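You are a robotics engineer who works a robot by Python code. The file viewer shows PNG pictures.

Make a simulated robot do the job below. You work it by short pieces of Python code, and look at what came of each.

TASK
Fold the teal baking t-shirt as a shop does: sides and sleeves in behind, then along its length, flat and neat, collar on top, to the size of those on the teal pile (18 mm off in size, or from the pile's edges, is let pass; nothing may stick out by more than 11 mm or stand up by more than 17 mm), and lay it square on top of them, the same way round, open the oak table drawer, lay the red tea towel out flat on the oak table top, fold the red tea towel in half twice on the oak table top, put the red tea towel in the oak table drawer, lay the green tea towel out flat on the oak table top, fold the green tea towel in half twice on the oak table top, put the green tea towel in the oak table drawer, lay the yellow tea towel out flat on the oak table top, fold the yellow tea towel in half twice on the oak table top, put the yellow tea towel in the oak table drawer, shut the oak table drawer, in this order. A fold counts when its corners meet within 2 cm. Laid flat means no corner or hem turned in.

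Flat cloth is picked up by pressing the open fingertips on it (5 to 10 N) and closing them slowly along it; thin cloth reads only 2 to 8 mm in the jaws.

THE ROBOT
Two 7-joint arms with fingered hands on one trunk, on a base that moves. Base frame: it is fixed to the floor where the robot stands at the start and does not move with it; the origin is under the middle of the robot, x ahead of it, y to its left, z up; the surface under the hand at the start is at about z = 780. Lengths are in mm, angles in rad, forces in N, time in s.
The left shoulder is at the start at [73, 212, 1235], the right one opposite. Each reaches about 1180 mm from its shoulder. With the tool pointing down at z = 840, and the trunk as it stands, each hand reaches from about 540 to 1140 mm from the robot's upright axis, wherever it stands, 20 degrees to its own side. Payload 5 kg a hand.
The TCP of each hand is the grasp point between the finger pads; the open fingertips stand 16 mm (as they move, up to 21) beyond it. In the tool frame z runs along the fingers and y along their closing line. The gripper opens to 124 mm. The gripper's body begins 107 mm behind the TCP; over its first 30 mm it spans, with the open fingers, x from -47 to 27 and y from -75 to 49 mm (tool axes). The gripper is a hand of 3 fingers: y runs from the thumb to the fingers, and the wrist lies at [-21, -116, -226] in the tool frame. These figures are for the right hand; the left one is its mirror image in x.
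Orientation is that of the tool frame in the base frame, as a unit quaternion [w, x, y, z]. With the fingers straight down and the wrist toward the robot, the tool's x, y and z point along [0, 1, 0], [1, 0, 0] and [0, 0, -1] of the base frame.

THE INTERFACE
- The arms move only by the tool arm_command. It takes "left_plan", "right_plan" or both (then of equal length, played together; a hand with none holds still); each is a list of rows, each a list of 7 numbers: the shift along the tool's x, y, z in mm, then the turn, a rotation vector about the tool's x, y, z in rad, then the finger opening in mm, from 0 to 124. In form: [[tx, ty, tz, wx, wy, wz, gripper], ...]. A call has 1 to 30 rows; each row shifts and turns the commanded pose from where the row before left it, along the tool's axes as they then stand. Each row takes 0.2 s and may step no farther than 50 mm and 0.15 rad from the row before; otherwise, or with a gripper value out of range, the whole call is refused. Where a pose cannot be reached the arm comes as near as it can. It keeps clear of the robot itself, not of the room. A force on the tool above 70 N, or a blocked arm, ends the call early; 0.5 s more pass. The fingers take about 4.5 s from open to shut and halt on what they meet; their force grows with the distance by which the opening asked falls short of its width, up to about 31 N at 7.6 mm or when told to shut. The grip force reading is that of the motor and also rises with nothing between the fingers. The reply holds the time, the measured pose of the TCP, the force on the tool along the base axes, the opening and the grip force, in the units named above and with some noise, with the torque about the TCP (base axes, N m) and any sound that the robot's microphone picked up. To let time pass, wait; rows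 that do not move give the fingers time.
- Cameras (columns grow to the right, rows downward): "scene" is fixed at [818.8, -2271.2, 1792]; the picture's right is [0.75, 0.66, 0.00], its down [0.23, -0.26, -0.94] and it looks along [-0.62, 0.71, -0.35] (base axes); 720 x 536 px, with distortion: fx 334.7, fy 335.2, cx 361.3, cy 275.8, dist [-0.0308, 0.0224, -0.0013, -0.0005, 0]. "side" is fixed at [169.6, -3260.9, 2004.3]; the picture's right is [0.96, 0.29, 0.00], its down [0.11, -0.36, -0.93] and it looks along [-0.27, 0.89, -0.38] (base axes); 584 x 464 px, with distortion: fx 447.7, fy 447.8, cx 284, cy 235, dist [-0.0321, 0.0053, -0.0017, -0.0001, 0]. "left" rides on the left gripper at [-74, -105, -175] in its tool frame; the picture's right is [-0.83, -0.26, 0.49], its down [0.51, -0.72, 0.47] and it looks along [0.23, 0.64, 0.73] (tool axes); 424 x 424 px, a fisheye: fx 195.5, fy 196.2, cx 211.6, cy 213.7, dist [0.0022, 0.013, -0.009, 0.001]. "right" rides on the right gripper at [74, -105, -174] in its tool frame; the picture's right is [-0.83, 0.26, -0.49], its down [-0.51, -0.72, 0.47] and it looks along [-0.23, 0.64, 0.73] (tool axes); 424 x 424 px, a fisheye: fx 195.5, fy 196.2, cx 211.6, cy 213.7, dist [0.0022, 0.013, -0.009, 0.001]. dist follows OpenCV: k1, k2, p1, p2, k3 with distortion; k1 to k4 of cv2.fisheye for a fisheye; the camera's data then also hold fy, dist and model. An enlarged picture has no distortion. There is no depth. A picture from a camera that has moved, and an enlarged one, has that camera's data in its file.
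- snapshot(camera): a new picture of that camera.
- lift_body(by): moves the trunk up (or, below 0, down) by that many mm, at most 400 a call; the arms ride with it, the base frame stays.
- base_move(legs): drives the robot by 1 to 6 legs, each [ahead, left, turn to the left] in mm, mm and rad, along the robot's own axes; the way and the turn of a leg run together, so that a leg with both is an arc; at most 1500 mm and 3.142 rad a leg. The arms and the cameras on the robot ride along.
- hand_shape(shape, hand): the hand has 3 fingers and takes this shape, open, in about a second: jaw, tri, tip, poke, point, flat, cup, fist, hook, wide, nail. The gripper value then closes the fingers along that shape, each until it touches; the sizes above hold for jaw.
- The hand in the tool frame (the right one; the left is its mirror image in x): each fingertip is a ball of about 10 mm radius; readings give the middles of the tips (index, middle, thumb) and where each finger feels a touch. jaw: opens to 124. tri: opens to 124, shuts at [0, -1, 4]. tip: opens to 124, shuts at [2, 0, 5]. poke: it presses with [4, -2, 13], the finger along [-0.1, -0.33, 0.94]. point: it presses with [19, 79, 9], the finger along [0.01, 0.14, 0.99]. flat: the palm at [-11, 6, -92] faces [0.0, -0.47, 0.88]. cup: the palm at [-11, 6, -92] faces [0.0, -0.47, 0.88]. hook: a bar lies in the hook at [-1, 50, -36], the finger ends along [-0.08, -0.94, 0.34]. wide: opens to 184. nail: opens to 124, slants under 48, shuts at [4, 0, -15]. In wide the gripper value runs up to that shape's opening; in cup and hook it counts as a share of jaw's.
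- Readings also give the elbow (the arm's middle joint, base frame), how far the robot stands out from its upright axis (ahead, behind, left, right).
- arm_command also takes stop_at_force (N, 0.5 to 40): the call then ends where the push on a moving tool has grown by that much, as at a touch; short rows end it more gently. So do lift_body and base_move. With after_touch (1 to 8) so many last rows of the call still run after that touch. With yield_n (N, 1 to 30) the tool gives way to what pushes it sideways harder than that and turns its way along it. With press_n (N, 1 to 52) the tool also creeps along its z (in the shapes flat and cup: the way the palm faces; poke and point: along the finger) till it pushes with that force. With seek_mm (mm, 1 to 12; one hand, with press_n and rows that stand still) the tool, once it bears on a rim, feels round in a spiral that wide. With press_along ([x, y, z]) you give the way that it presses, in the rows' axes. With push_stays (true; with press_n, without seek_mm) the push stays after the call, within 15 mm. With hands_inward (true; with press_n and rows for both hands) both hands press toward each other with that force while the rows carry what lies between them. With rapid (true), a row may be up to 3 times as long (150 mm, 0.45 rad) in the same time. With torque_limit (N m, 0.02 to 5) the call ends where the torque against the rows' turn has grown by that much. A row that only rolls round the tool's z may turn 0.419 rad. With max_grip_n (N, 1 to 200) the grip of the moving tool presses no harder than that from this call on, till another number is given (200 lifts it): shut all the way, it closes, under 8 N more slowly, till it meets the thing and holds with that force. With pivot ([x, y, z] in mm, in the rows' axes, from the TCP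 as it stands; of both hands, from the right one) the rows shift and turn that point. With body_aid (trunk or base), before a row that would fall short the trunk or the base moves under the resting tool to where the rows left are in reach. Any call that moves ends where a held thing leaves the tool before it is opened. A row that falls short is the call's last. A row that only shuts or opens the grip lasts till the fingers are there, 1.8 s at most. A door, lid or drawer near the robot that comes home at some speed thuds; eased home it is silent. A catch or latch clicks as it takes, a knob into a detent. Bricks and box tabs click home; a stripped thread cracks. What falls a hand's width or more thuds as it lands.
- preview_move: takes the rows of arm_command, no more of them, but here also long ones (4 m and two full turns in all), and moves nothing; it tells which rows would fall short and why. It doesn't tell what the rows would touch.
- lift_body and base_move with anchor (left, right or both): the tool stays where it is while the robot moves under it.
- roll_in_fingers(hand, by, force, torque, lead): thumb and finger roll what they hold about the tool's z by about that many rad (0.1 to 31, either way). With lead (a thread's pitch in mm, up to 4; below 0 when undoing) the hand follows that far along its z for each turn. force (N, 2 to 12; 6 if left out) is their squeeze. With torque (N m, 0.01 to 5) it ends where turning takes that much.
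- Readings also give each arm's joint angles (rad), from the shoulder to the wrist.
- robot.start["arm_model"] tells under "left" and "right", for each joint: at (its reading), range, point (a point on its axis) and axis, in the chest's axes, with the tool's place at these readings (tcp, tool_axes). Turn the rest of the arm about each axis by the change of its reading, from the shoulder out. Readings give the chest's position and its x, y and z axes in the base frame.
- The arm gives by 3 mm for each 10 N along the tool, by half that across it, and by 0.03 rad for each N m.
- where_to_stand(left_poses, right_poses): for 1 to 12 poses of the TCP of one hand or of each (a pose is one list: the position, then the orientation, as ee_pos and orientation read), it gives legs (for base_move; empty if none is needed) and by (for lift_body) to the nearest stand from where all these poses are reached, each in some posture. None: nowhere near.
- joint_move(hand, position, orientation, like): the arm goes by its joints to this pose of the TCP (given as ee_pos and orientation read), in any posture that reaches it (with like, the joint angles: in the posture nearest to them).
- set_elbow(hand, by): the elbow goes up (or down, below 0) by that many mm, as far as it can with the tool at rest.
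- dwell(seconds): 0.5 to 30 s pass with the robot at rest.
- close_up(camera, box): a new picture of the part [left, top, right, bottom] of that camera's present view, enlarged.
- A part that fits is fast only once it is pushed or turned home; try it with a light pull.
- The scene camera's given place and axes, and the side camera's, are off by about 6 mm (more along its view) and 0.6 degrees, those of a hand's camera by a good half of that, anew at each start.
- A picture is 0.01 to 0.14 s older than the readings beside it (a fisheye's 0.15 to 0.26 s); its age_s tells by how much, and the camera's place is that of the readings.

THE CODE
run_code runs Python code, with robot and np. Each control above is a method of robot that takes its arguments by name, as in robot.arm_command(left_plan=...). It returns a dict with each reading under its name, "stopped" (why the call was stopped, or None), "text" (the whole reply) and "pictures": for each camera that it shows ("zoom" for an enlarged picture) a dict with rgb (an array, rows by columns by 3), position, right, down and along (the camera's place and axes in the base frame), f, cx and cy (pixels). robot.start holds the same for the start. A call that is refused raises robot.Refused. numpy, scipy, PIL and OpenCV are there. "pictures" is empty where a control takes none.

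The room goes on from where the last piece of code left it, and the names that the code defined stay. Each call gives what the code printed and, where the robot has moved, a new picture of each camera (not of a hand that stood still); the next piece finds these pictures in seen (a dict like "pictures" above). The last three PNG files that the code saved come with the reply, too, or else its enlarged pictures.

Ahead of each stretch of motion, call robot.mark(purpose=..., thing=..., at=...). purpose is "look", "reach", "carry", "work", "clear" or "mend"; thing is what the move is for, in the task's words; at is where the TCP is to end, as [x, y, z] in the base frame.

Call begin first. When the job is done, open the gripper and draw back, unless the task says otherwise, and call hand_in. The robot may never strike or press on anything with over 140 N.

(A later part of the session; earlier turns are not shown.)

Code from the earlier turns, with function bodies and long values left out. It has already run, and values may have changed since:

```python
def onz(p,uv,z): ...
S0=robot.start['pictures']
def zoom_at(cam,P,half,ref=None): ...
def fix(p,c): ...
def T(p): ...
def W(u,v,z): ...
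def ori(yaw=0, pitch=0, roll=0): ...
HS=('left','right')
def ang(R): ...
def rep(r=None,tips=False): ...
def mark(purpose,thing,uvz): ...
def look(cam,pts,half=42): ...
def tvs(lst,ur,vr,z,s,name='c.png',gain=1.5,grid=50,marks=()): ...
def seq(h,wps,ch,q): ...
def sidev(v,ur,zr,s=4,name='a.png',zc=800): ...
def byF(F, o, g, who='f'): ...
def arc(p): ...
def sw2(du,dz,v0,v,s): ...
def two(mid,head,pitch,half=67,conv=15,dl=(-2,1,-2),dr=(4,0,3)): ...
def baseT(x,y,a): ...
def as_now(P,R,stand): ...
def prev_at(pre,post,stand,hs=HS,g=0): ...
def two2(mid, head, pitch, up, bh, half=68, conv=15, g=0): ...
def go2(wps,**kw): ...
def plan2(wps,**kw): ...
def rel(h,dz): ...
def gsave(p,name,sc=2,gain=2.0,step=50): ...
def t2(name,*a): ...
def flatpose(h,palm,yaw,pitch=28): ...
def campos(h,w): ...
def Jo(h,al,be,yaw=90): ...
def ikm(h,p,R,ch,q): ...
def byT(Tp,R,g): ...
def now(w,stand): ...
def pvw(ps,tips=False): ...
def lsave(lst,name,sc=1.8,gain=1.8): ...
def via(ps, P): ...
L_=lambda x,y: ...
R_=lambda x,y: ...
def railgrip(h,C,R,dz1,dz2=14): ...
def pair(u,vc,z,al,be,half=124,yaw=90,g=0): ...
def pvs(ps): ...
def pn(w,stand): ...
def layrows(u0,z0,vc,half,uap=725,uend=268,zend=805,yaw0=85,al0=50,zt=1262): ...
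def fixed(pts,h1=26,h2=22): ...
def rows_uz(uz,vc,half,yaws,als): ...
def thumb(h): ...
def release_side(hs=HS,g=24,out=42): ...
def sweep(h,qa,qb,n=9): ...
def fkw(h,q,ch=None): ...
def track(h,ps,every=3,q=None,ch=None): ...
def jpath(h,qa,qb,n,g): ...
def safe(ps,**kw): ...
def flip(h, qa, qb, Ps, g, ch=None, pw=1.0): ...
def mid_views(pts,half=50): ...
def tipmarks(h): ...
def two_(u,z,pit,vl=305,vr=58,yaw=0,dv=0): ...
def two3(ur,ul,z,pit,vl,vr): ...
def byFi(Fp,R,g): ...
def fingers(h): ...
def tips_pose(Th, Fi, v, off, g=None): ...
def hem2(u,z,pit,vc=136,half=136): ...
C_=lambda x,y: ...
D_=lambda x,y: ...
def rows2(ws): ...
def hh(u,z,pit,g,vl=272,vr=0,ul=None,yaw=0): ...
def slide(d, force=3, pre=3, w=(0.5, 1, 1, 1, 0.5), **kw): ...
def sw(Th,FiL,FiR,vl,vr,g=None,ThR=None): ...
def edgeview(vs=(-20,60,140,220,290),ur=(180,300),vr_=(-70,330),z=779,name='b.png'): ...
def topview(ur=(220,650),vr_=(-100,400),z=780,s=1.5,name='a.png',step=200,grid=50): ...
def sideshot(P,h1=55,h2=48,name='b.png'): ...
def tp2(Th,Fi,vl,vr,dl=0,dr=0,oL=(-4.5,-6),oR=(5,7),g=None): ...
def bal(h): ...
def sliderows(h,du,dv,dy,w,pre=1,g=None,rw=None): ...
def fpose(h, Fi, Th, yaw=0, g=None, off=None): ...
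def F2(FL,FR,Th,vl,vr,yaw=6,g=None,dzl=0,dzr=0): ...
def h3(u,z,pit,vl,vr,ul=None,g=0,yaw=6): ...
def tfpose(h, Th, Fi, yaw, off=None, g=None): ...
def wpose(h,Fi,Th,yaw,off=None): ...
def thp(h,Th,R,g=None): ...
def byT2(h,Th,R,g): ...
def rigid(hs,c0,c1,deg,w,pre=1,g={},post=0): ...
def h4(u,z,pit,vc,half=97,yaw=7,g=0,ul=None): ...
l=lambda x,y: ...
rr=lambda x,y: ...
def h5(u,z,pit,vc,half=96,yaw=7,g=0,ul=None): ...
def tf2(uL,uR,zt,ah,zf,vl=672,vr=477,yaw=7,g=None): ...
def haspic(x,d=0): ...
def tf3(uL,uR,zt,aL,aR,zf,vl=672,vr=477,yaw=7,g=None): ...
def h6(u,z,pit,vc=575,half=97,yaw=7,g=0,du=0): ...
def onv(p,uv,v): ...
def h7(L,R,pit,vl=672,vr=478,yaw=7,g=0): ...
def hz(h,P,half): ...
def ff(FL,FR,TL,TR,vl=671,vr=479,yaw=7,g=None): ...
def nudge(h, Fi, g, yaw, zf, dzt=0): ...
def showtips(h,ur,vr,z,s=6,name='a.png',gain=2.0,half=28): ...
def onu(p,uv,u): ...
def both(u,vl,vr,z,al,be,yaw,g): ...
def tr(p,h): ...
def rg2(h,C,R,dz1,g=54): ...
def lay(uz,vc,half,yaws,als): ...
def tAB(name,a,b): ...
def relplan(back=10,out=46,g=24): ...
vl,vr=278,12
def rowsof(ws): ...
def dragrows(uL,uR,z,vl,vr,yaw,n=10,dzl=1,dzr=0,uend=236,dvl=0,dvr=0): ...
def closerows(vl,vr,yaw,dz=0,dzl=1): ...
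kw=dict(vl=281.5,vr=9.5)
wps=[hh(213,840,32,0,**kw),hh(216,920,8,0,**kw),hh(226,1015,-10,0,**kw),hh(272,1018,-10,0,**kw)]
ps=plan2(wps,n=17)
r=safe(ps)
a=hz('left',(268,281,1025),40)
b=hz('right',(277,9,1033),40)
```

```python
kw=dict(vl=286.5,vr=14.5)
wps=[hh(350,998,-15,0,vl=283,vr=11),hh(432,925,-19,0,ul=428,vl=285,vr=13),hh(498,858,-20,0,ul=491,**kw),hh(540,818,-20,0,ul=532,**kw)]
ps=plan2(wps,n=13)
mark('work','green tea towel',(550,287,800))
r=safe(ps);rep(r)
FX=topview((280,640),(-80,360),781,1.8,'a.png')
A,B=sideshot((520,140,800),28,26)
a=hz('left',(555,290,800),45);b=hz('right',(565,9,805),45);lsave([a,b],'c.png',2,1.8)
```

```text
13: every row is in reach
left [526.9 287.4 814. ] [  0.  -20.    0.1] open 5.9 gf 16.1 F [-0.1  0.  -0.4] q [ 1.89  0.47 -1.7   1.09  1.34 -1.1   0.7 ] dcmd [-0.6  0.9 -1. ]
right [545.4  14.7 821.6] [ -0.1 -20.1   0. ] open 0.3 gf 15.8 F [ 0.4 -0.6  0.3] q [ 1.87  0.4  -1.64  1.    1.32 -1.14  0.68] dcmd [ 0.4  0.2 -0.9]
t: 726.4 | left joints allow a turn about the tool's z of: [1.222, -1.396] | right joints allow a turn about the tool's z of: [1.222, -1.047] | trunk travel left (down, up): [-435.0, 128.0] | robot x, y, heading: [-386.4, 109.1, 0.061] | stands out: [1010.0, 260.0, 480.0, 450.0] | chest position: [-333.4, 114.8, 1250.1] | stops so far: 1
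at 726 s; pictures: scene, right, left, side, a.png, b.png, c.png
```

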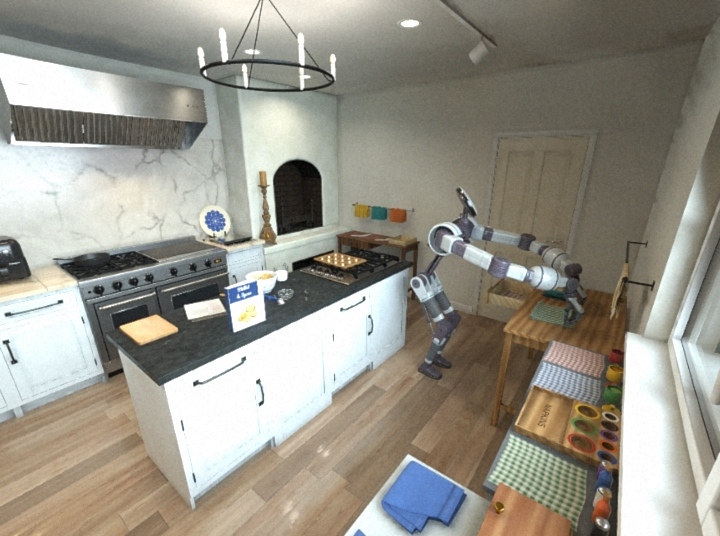

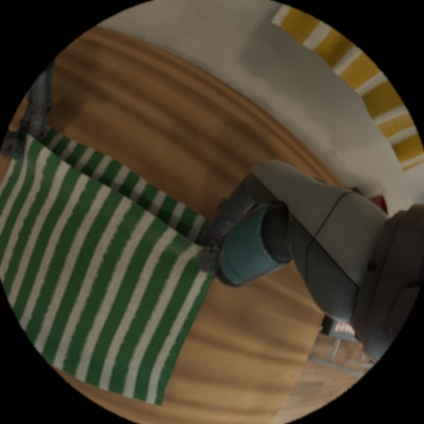

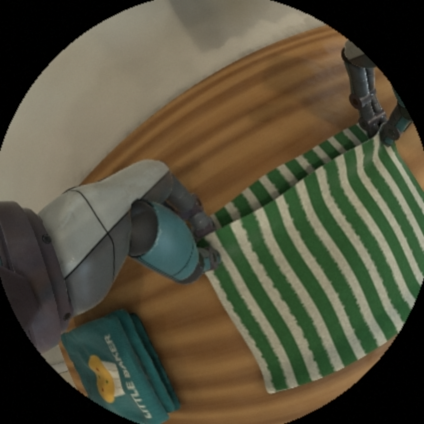

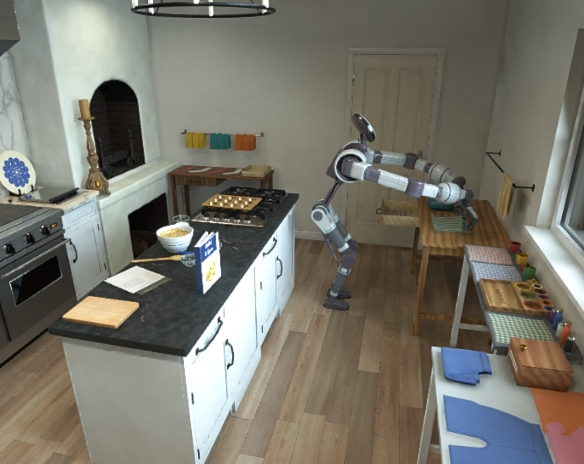

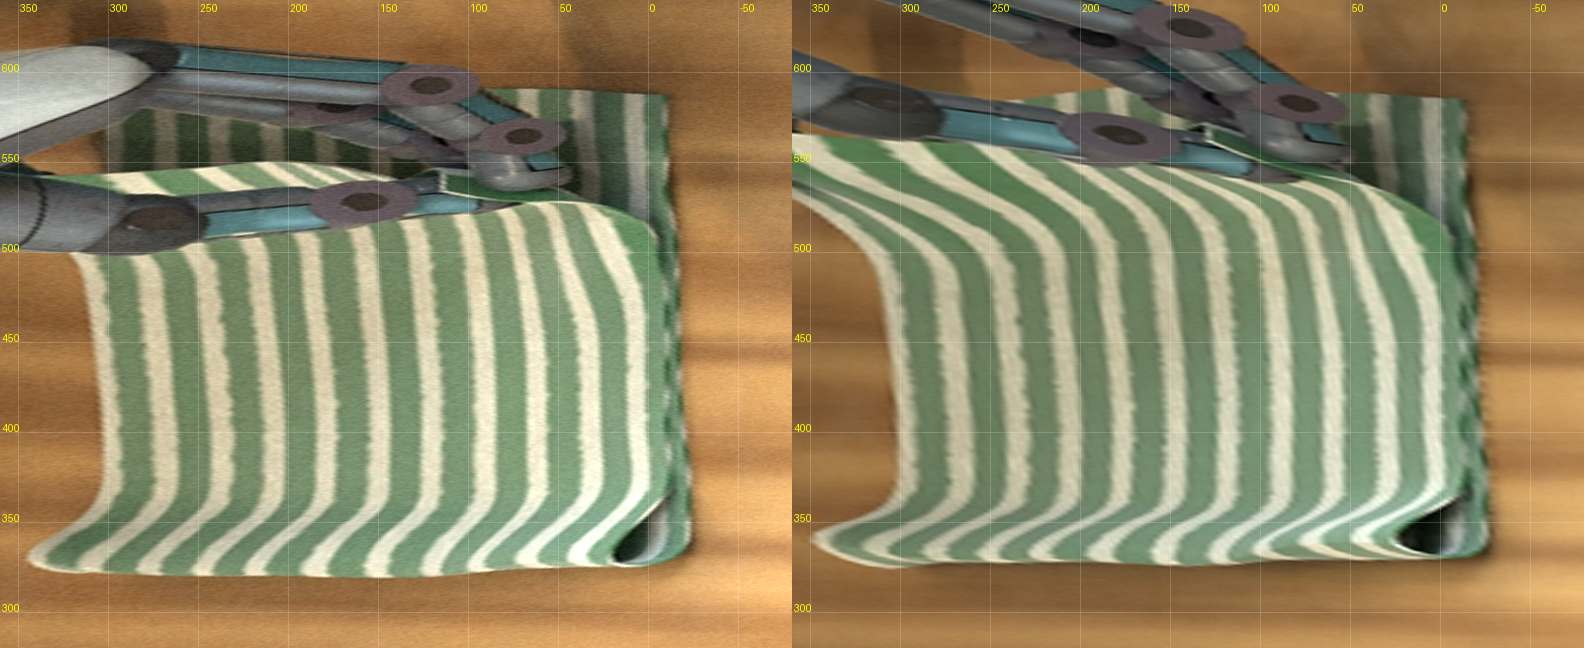

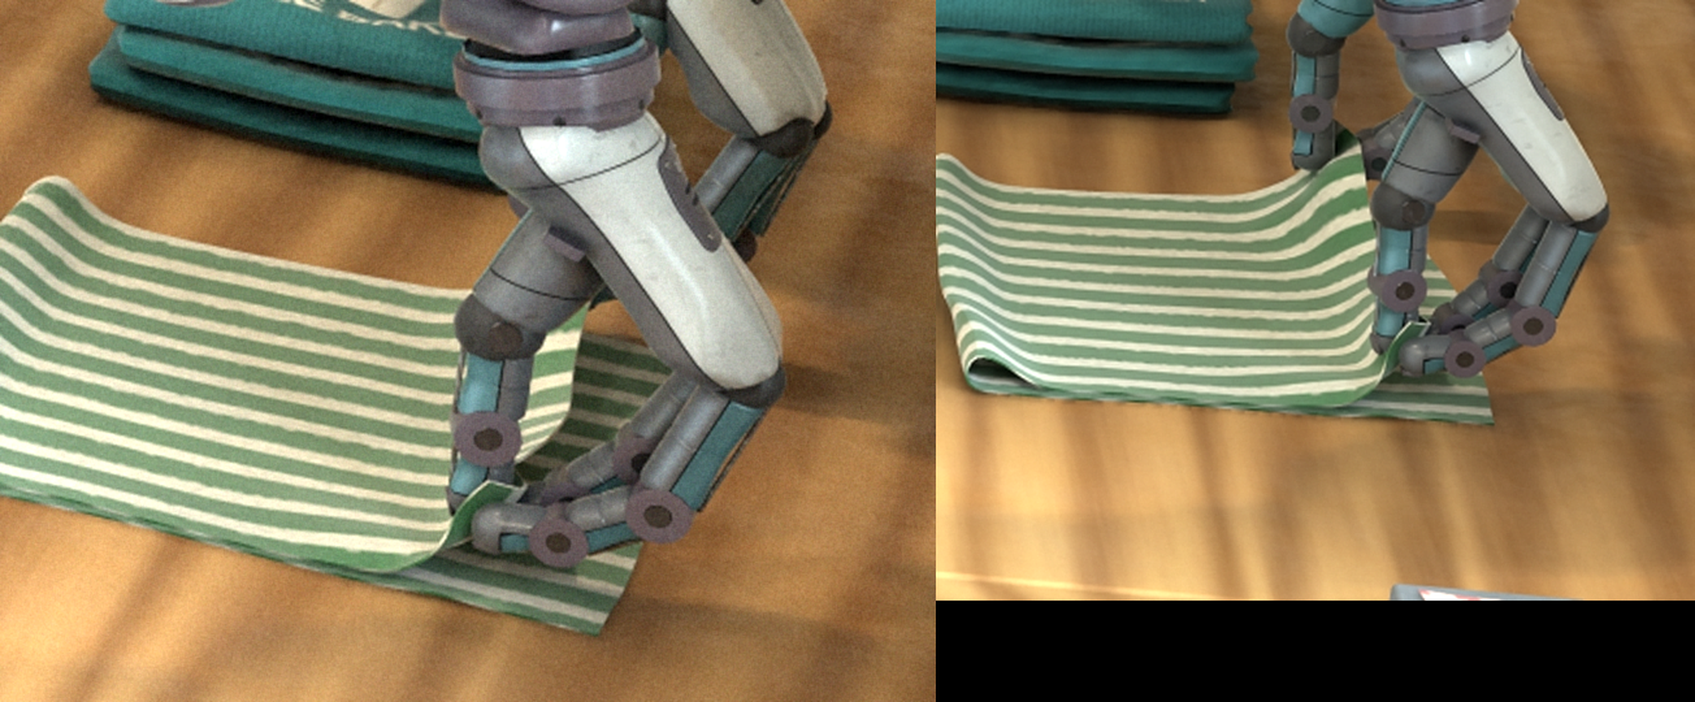

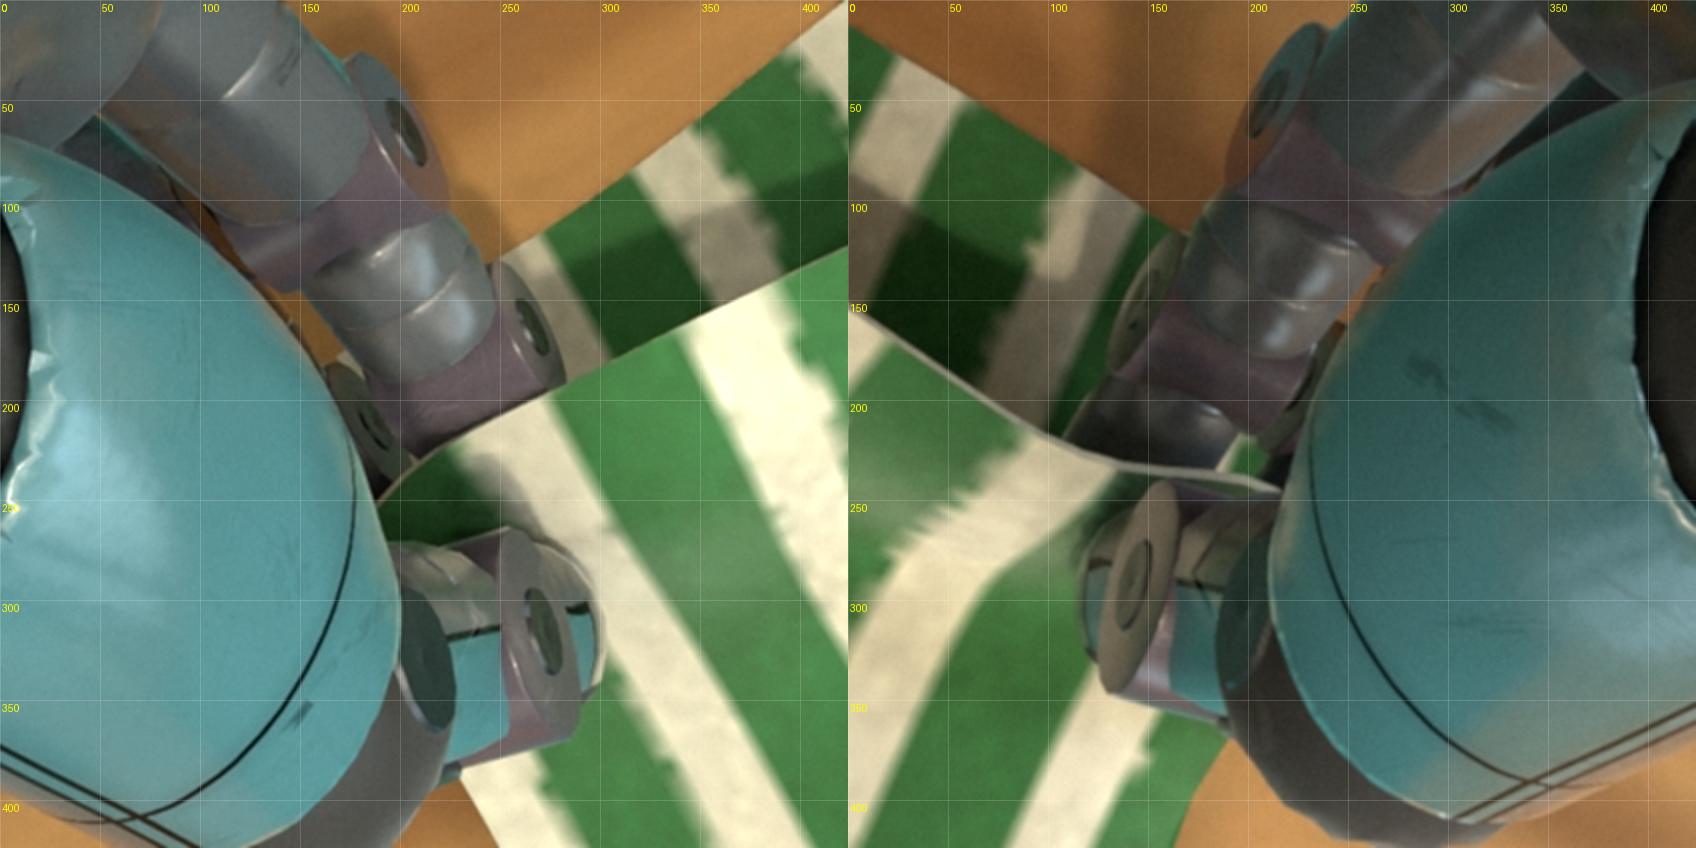

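```python
sd=fix(zoom_at('side',W(530,140,800),9,S0['side']),'side');lsave([sd],'a.png',2.6,1.5)
pts=[W(540,v,790) for v in(20,150,280)]
LL=look('left',pts[1:],45);LR=look('right',pts[:2],45)
tvs([LL,LR],(420,620),(-40,330),778,2.3,'c.png',gain=1.9,grid=20)
```

```text
at 726 s; pictures: a.png, c.png
```

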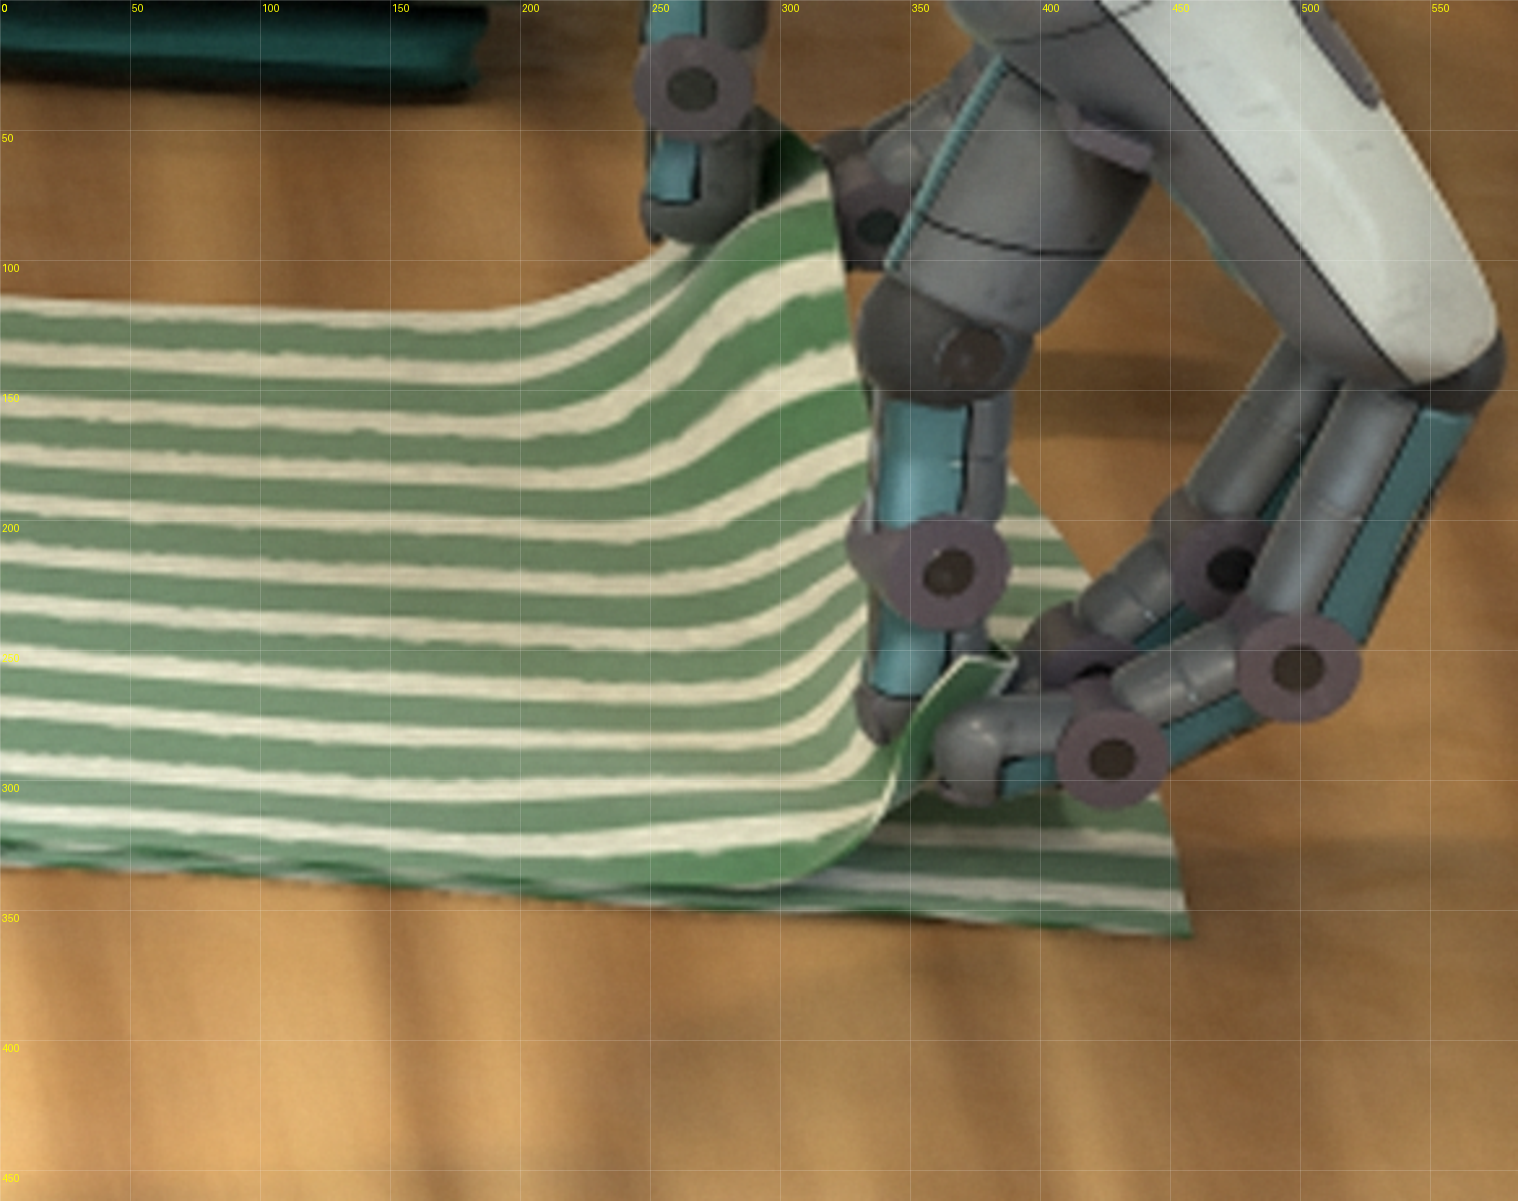

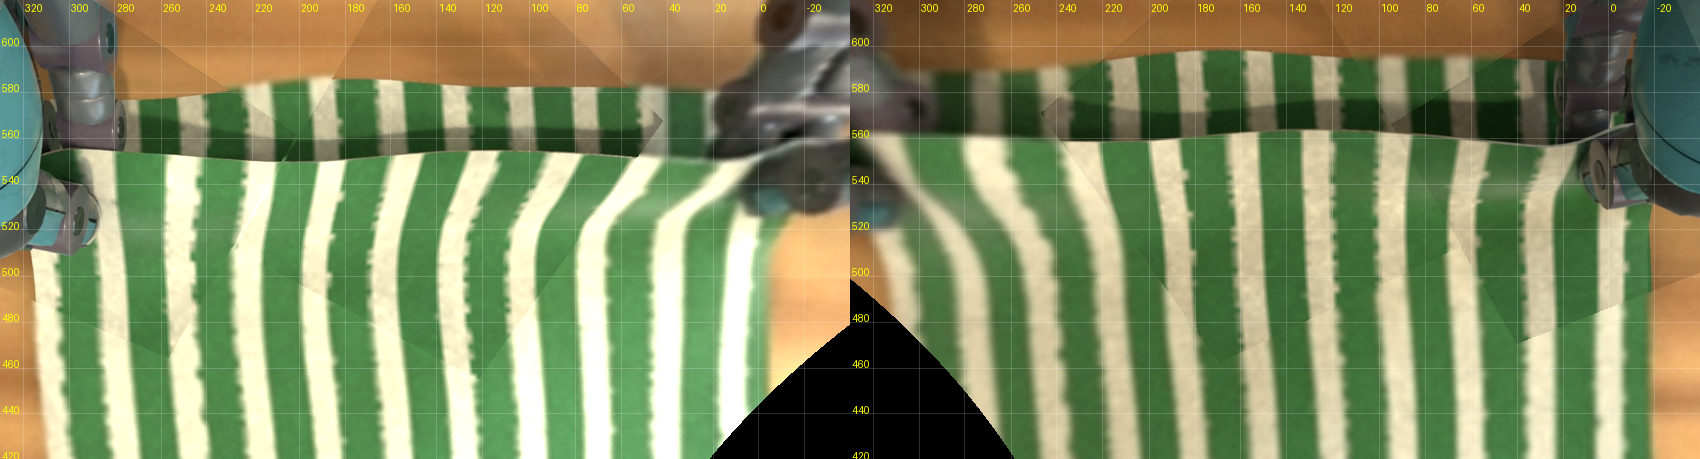

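```python
def arc(p,pts,v):
    P=np.array([onv(p,x,v) for x in pts]);L=np.linalg.norm(np.diff(P,axis=0),axis=1).sum();print(P[:,[0,2]].round().tolist(),'lands at',round(P[0,0]+L))
arc(sd,[(240,338),(290,342),(320,332),(338,315),(348,280),(370,252)],-10)
arc(sd,[(150,119),(200,117),(235,105),(260,92),(280,70),(290,42)],305)
arc(sd,[(200,213),(250,212),(290,203),(333,178)],155)
print(T(onz(sd,(458,360),779)).round())
```

```text
[[486.0, 782.0], [509.0, 782.0], [522.0, 789.0], [528.0, 798.0], [530.0, 816.0], [538.0, 832.0]] lands at 570
[[473.0, 783.0], [498.0, 786.0], [514.0, 794.0], [526.0, 802.0], [534.0, 815.0], [536.0, 831.0]] lands at 562
[[483.0, 786.0], [507.0, 789.0], [525.0, 795.0], [543.0, 810.0]] lands at 550
[586.  -8. 779.]
at 726 s; pictures: none, as the robot has not moved
```

```python
wps=[hh(553,816,-20,0,ul=549,**kw),hh(563,803,-20,0,ul=561,**kw)]
r=safe(plan2(wps,n=5));rep(r,True)
sd=fix(zoom_at('side',W(530,140,800),9,S0['side']),'side');lsave([sd],'a.png',2.6,1.5)
FX=topview((280,640),(-80,360),781,1.8,'b.png')
pts=[W(560,v,790) for v in(20,150,280)]
LL=look('left',pts[1:],45);LR=look('right',pts[:2],45)
tvs([LL,LR],(440,640),(-40,330),778,2.3,'c.png',gain=1.9,grid=20)
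```

```text
5: every row is in reach
left [556.2 287.3 799.5] [  0.  -20.    0.1] open 5.9 gf 15.7 F [-0.4 -0.4 -0.8] q [ 1.86  0.39 -1.67  0.93  1.36 -1.08  0.6 ] dcmd [-0.3  0.8 -0.5]
    tips [[-8.9, 14.9, 3.8], [15.9, 9.4, 3.1], [-1.0, -5.1, 1.1]] [[568.9, 278.4, 790.8], [564.0, 303.2, 793.4], [551.1, 286.3, 800.2]]
right [568.6  15.4 806.4] [ -0.1 -20.1   0. ] open 0.3 gf 15.7 F [ 0.3 -0.3  0.3] q [ 1.85  0.33 -1.61  0.86  1.33 -1.12  0.6 ] dcmd [ 0.6  0.9 -1.1]
    tips [[8.1, 11.0, 5.2], [-15.9, 6.9, 3.3], [0.3, -5.2, 1.9]] [[577.1, 23.5, 797.7], [573.9, -0.5, 800.9], [563.0, 15.7, 806.4]]
t: 727.8 | left joints allow a turn about the tool's z of: [0.873, -1.047] | right joints allow a turn about the tool's z of: [1.047, -0.873] | trunk travel left (down, up): [-435.0, 128.0] | robot x, y, heading: [-386.4, 109.1, 0.061] | stands out: [1030.0, 260.0, 440.0, 410.0] | chest position: [-332.8, 115.0, 1250.1] | stops so far: 1
at 728 s; pictures: scene, right, left, side, a.png, b.png, c.png
```

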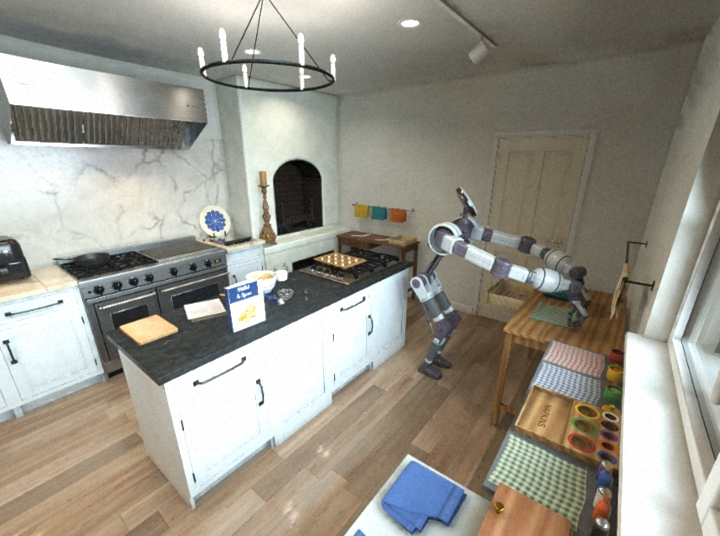

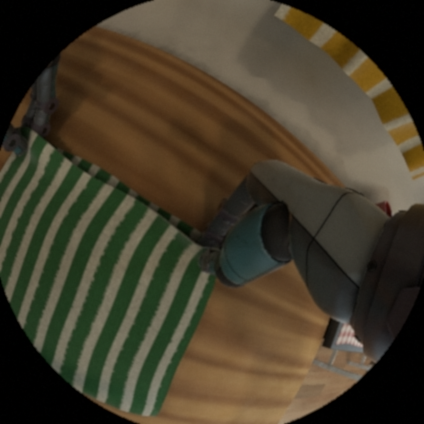

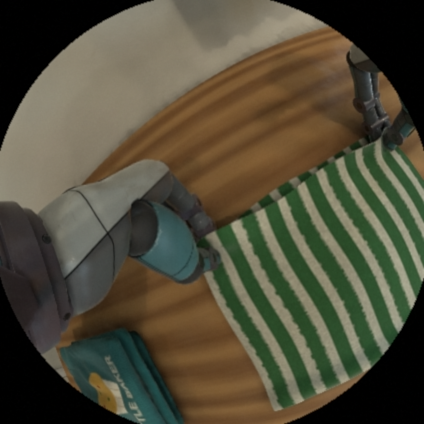

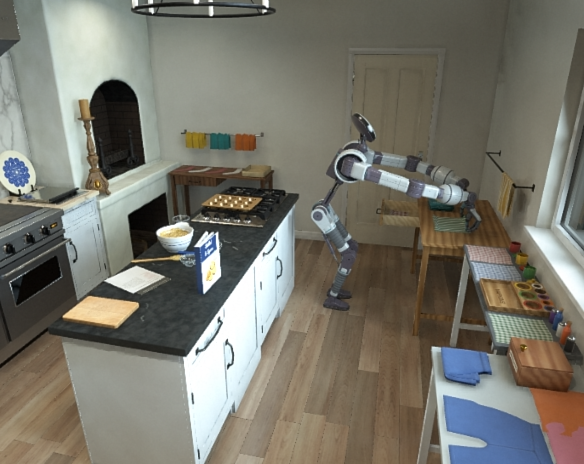

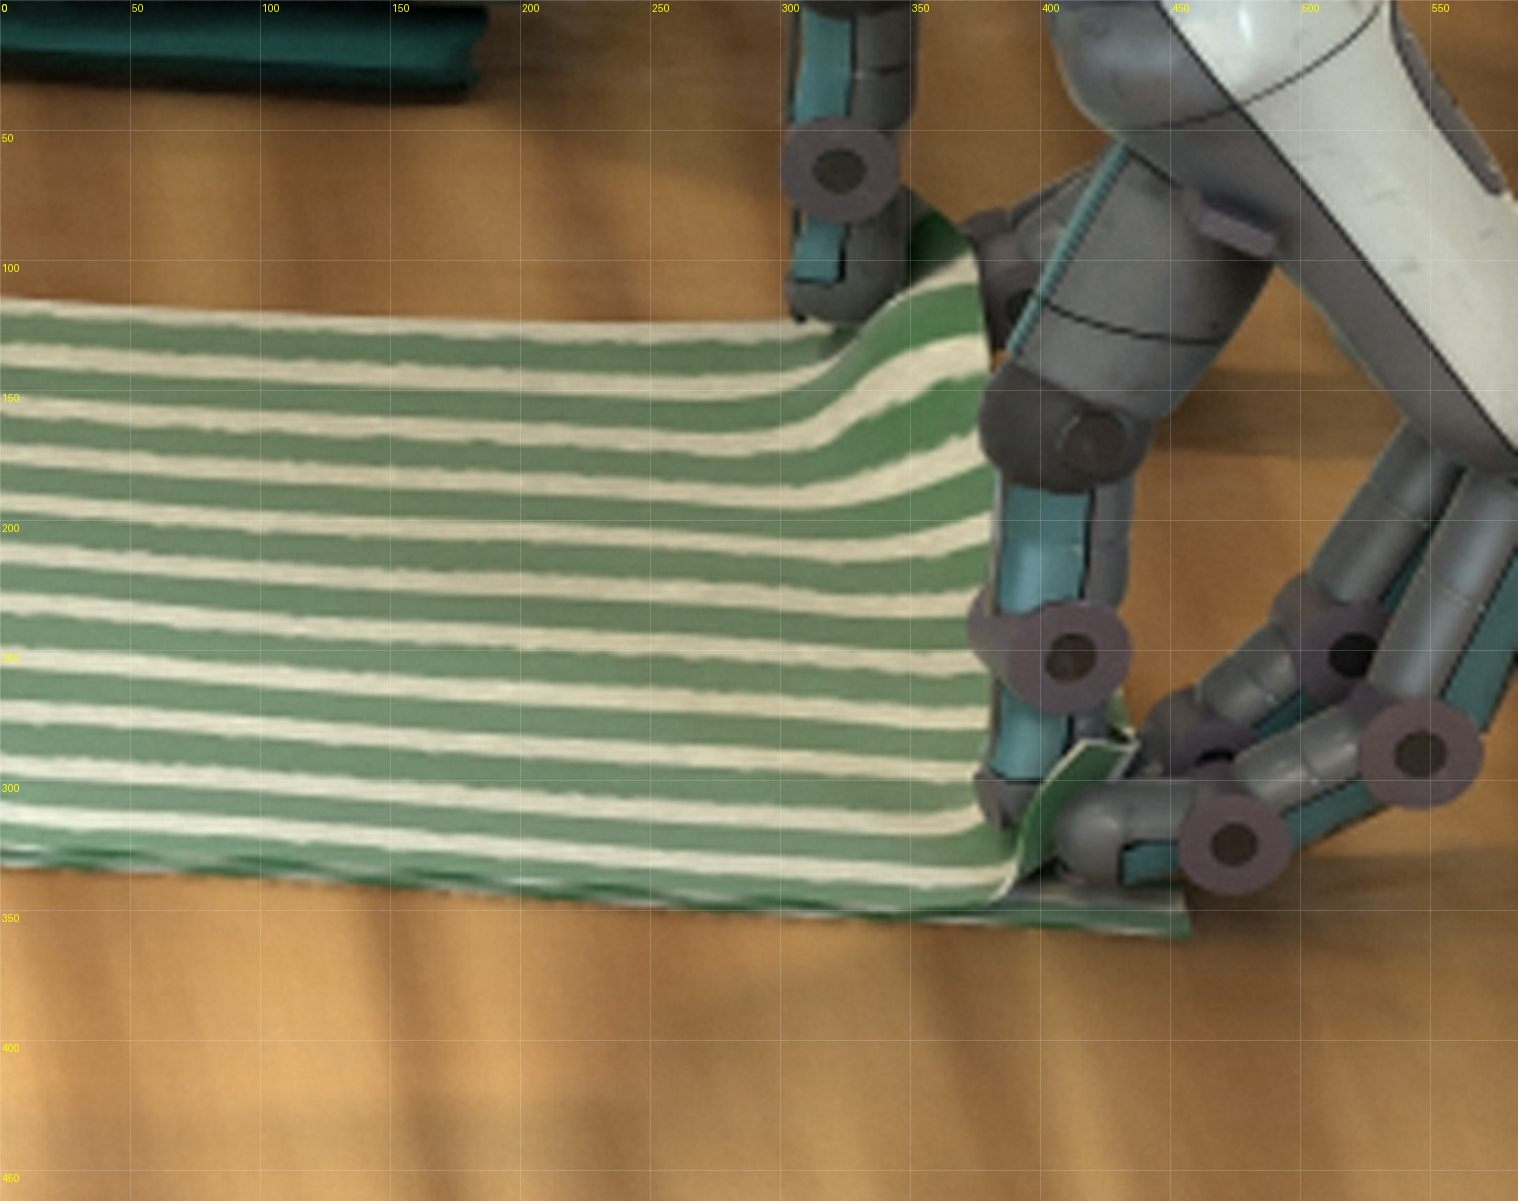

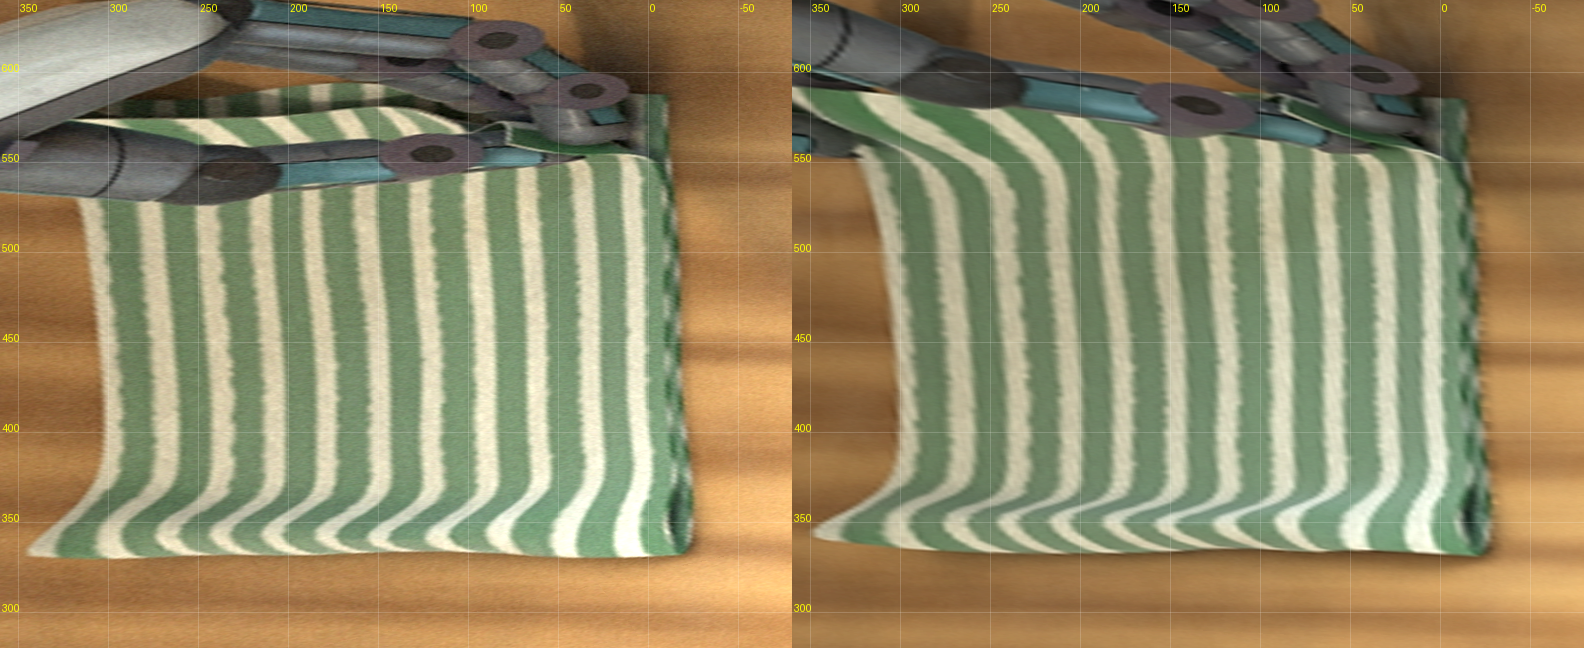

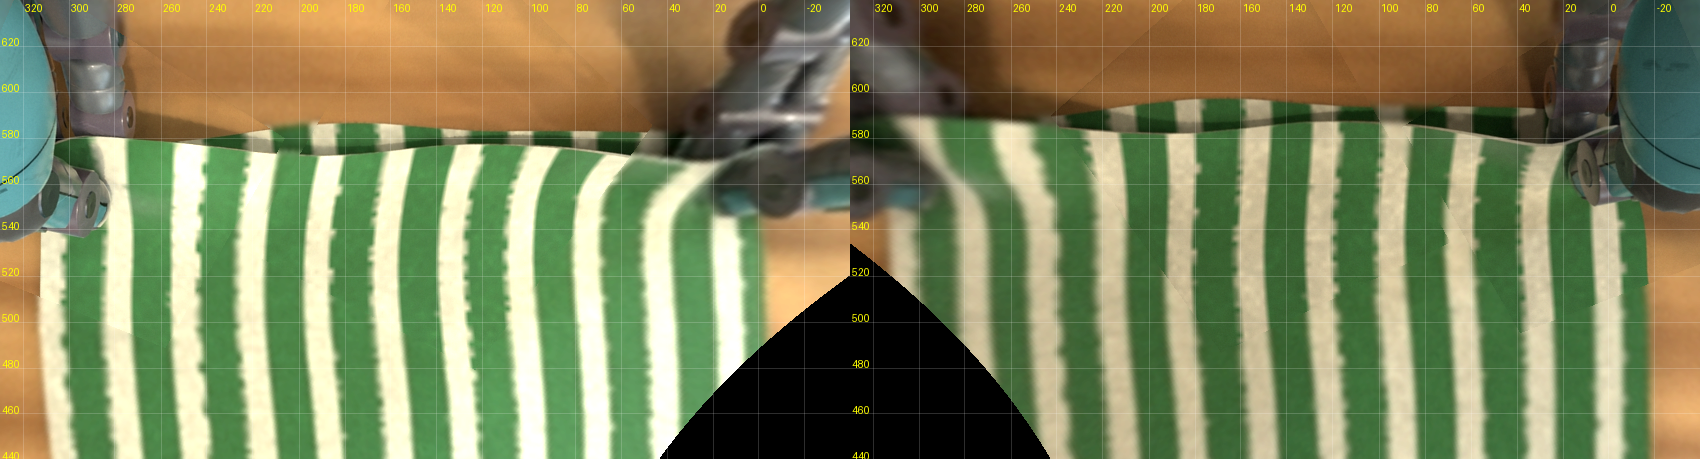

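```python
arc(sd,[(340,349),(380,346),(392,330),(400,305),(415,284)],-10)
arc(sd,[(280,124),(315,123),(335,110),(345,90),(347,71)],305)
oTL=np.array([-4.5,3,-4.5]);oTR=np.array([5,-2,7.])
print(thumb('left')-oTL,thumb('right')-oTR)
def tft(uL,uR,zt,ah,zf,vl,vr,yaw=0,g=None): return dict(left=tfpose('left',(uL,vl,zt),(ah,zf),-yaw,oTL,g),right=tfpose('right',(uR,vr,zt),(ah,zf),yaw,oTR,g))
wps=[tft(553,555,800,30,793,283.5,17.5),tft(554,556,796,48,793,283.5,17.5),tft(554,556,793.5,62,794,283.5,17.5)]
for w in wps: print({h:(np.round(w[h][0]),ang(w[h][1]).round(),round(w[h][2])) for h in w})
```

```text
[[532.0, 781.0], [550.0, 784.0], [554.0, 793.0], [556.0, 806.0], [561.0, 817.0]] lands at 585
[[538.0, 785.0], [555.0, 787.0], [564.0, 795.0], [567.0, 807.0], [567.0, 817.0]] lands at 589
[555.57894653 283.26805181 804.71136256] [558.03614247  17.68973443 799.40508508]
{'left': (array([564., 286., 796.]), array([ -0., -13.,  -0.]), 10), 'right': (array([576.,  16., 808.]), array([ -0., -13.,  -0.]), 10)}
{'left': (array([574., 286., 794.]), array([ 0., -4., -0.]), 28), 'right': (array([585.,  16., 806.]), array([ 0., -4., -0.]), 28)}
{'left': (array([580., 286., 793.]), array([0., 0., 0.]), 42), 'right': (array([592.,  16., 805.]), array([0., 0., 0.]), 42)}
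at 728 s; pictures: none, as the robot has not moved
```

```python
ps=plan2(wps,n=10)
mark('clear','green tea towel',wps[-1]['left'][0])
r=safe(ps);rep(r)
sd=fix(zoom_at('side',W(560,140,800),9,S0['side']),'side');lsave([sd],'a.png',2.2,1.5)
pts=[W(570,v,790) for v in(20,150,280)]
LL=look('left',pts[1:],45);LR=look('right',pts[:2],45)
tvs([LL,LR],(460,640),(-40,330),778,2.3,'c.png',gain=1.9,grid=20)
```

```text
10: every row is in reach
left [580.2 287.2 792.8] [-0.   0.7  0.2] open 38.9 gf 0.0 F [-0.7 -0.1 -0.7] q [ 1.86  0.51 -1.76  1.19  0.95 -0.81  1.  ] dcmd [-0.3  0.7 -0.6]
right [592.   15.8 804.6] [ 0.1  0.4 -0.3] open 39.4 gf 0.0 F [ 0.4 -0.4  0.4] q [ 1.86  0.45 -1.71  1.14  0.95 -0.85  0.98] dcmd [ 0.1  0.3 -0.3]
t: 730.6 | left joints allow a turn about the tool's z of: [1.396, -1.571] | right joints allow a turn about the tool's z of: [1.396, -1.222] | trunk travel left (down, up): [-435.0, 128.0] | robot x, y, heading: [-386.4, 109.1, 0.061] | stands out: [1040.0, 260.0, 500.0, 480.0] | chest position: [-333.0, 114.7, 1249.4] | stops so far: 1
at 731 s; pictures: scene, right, left, side, a.png, c.png
```

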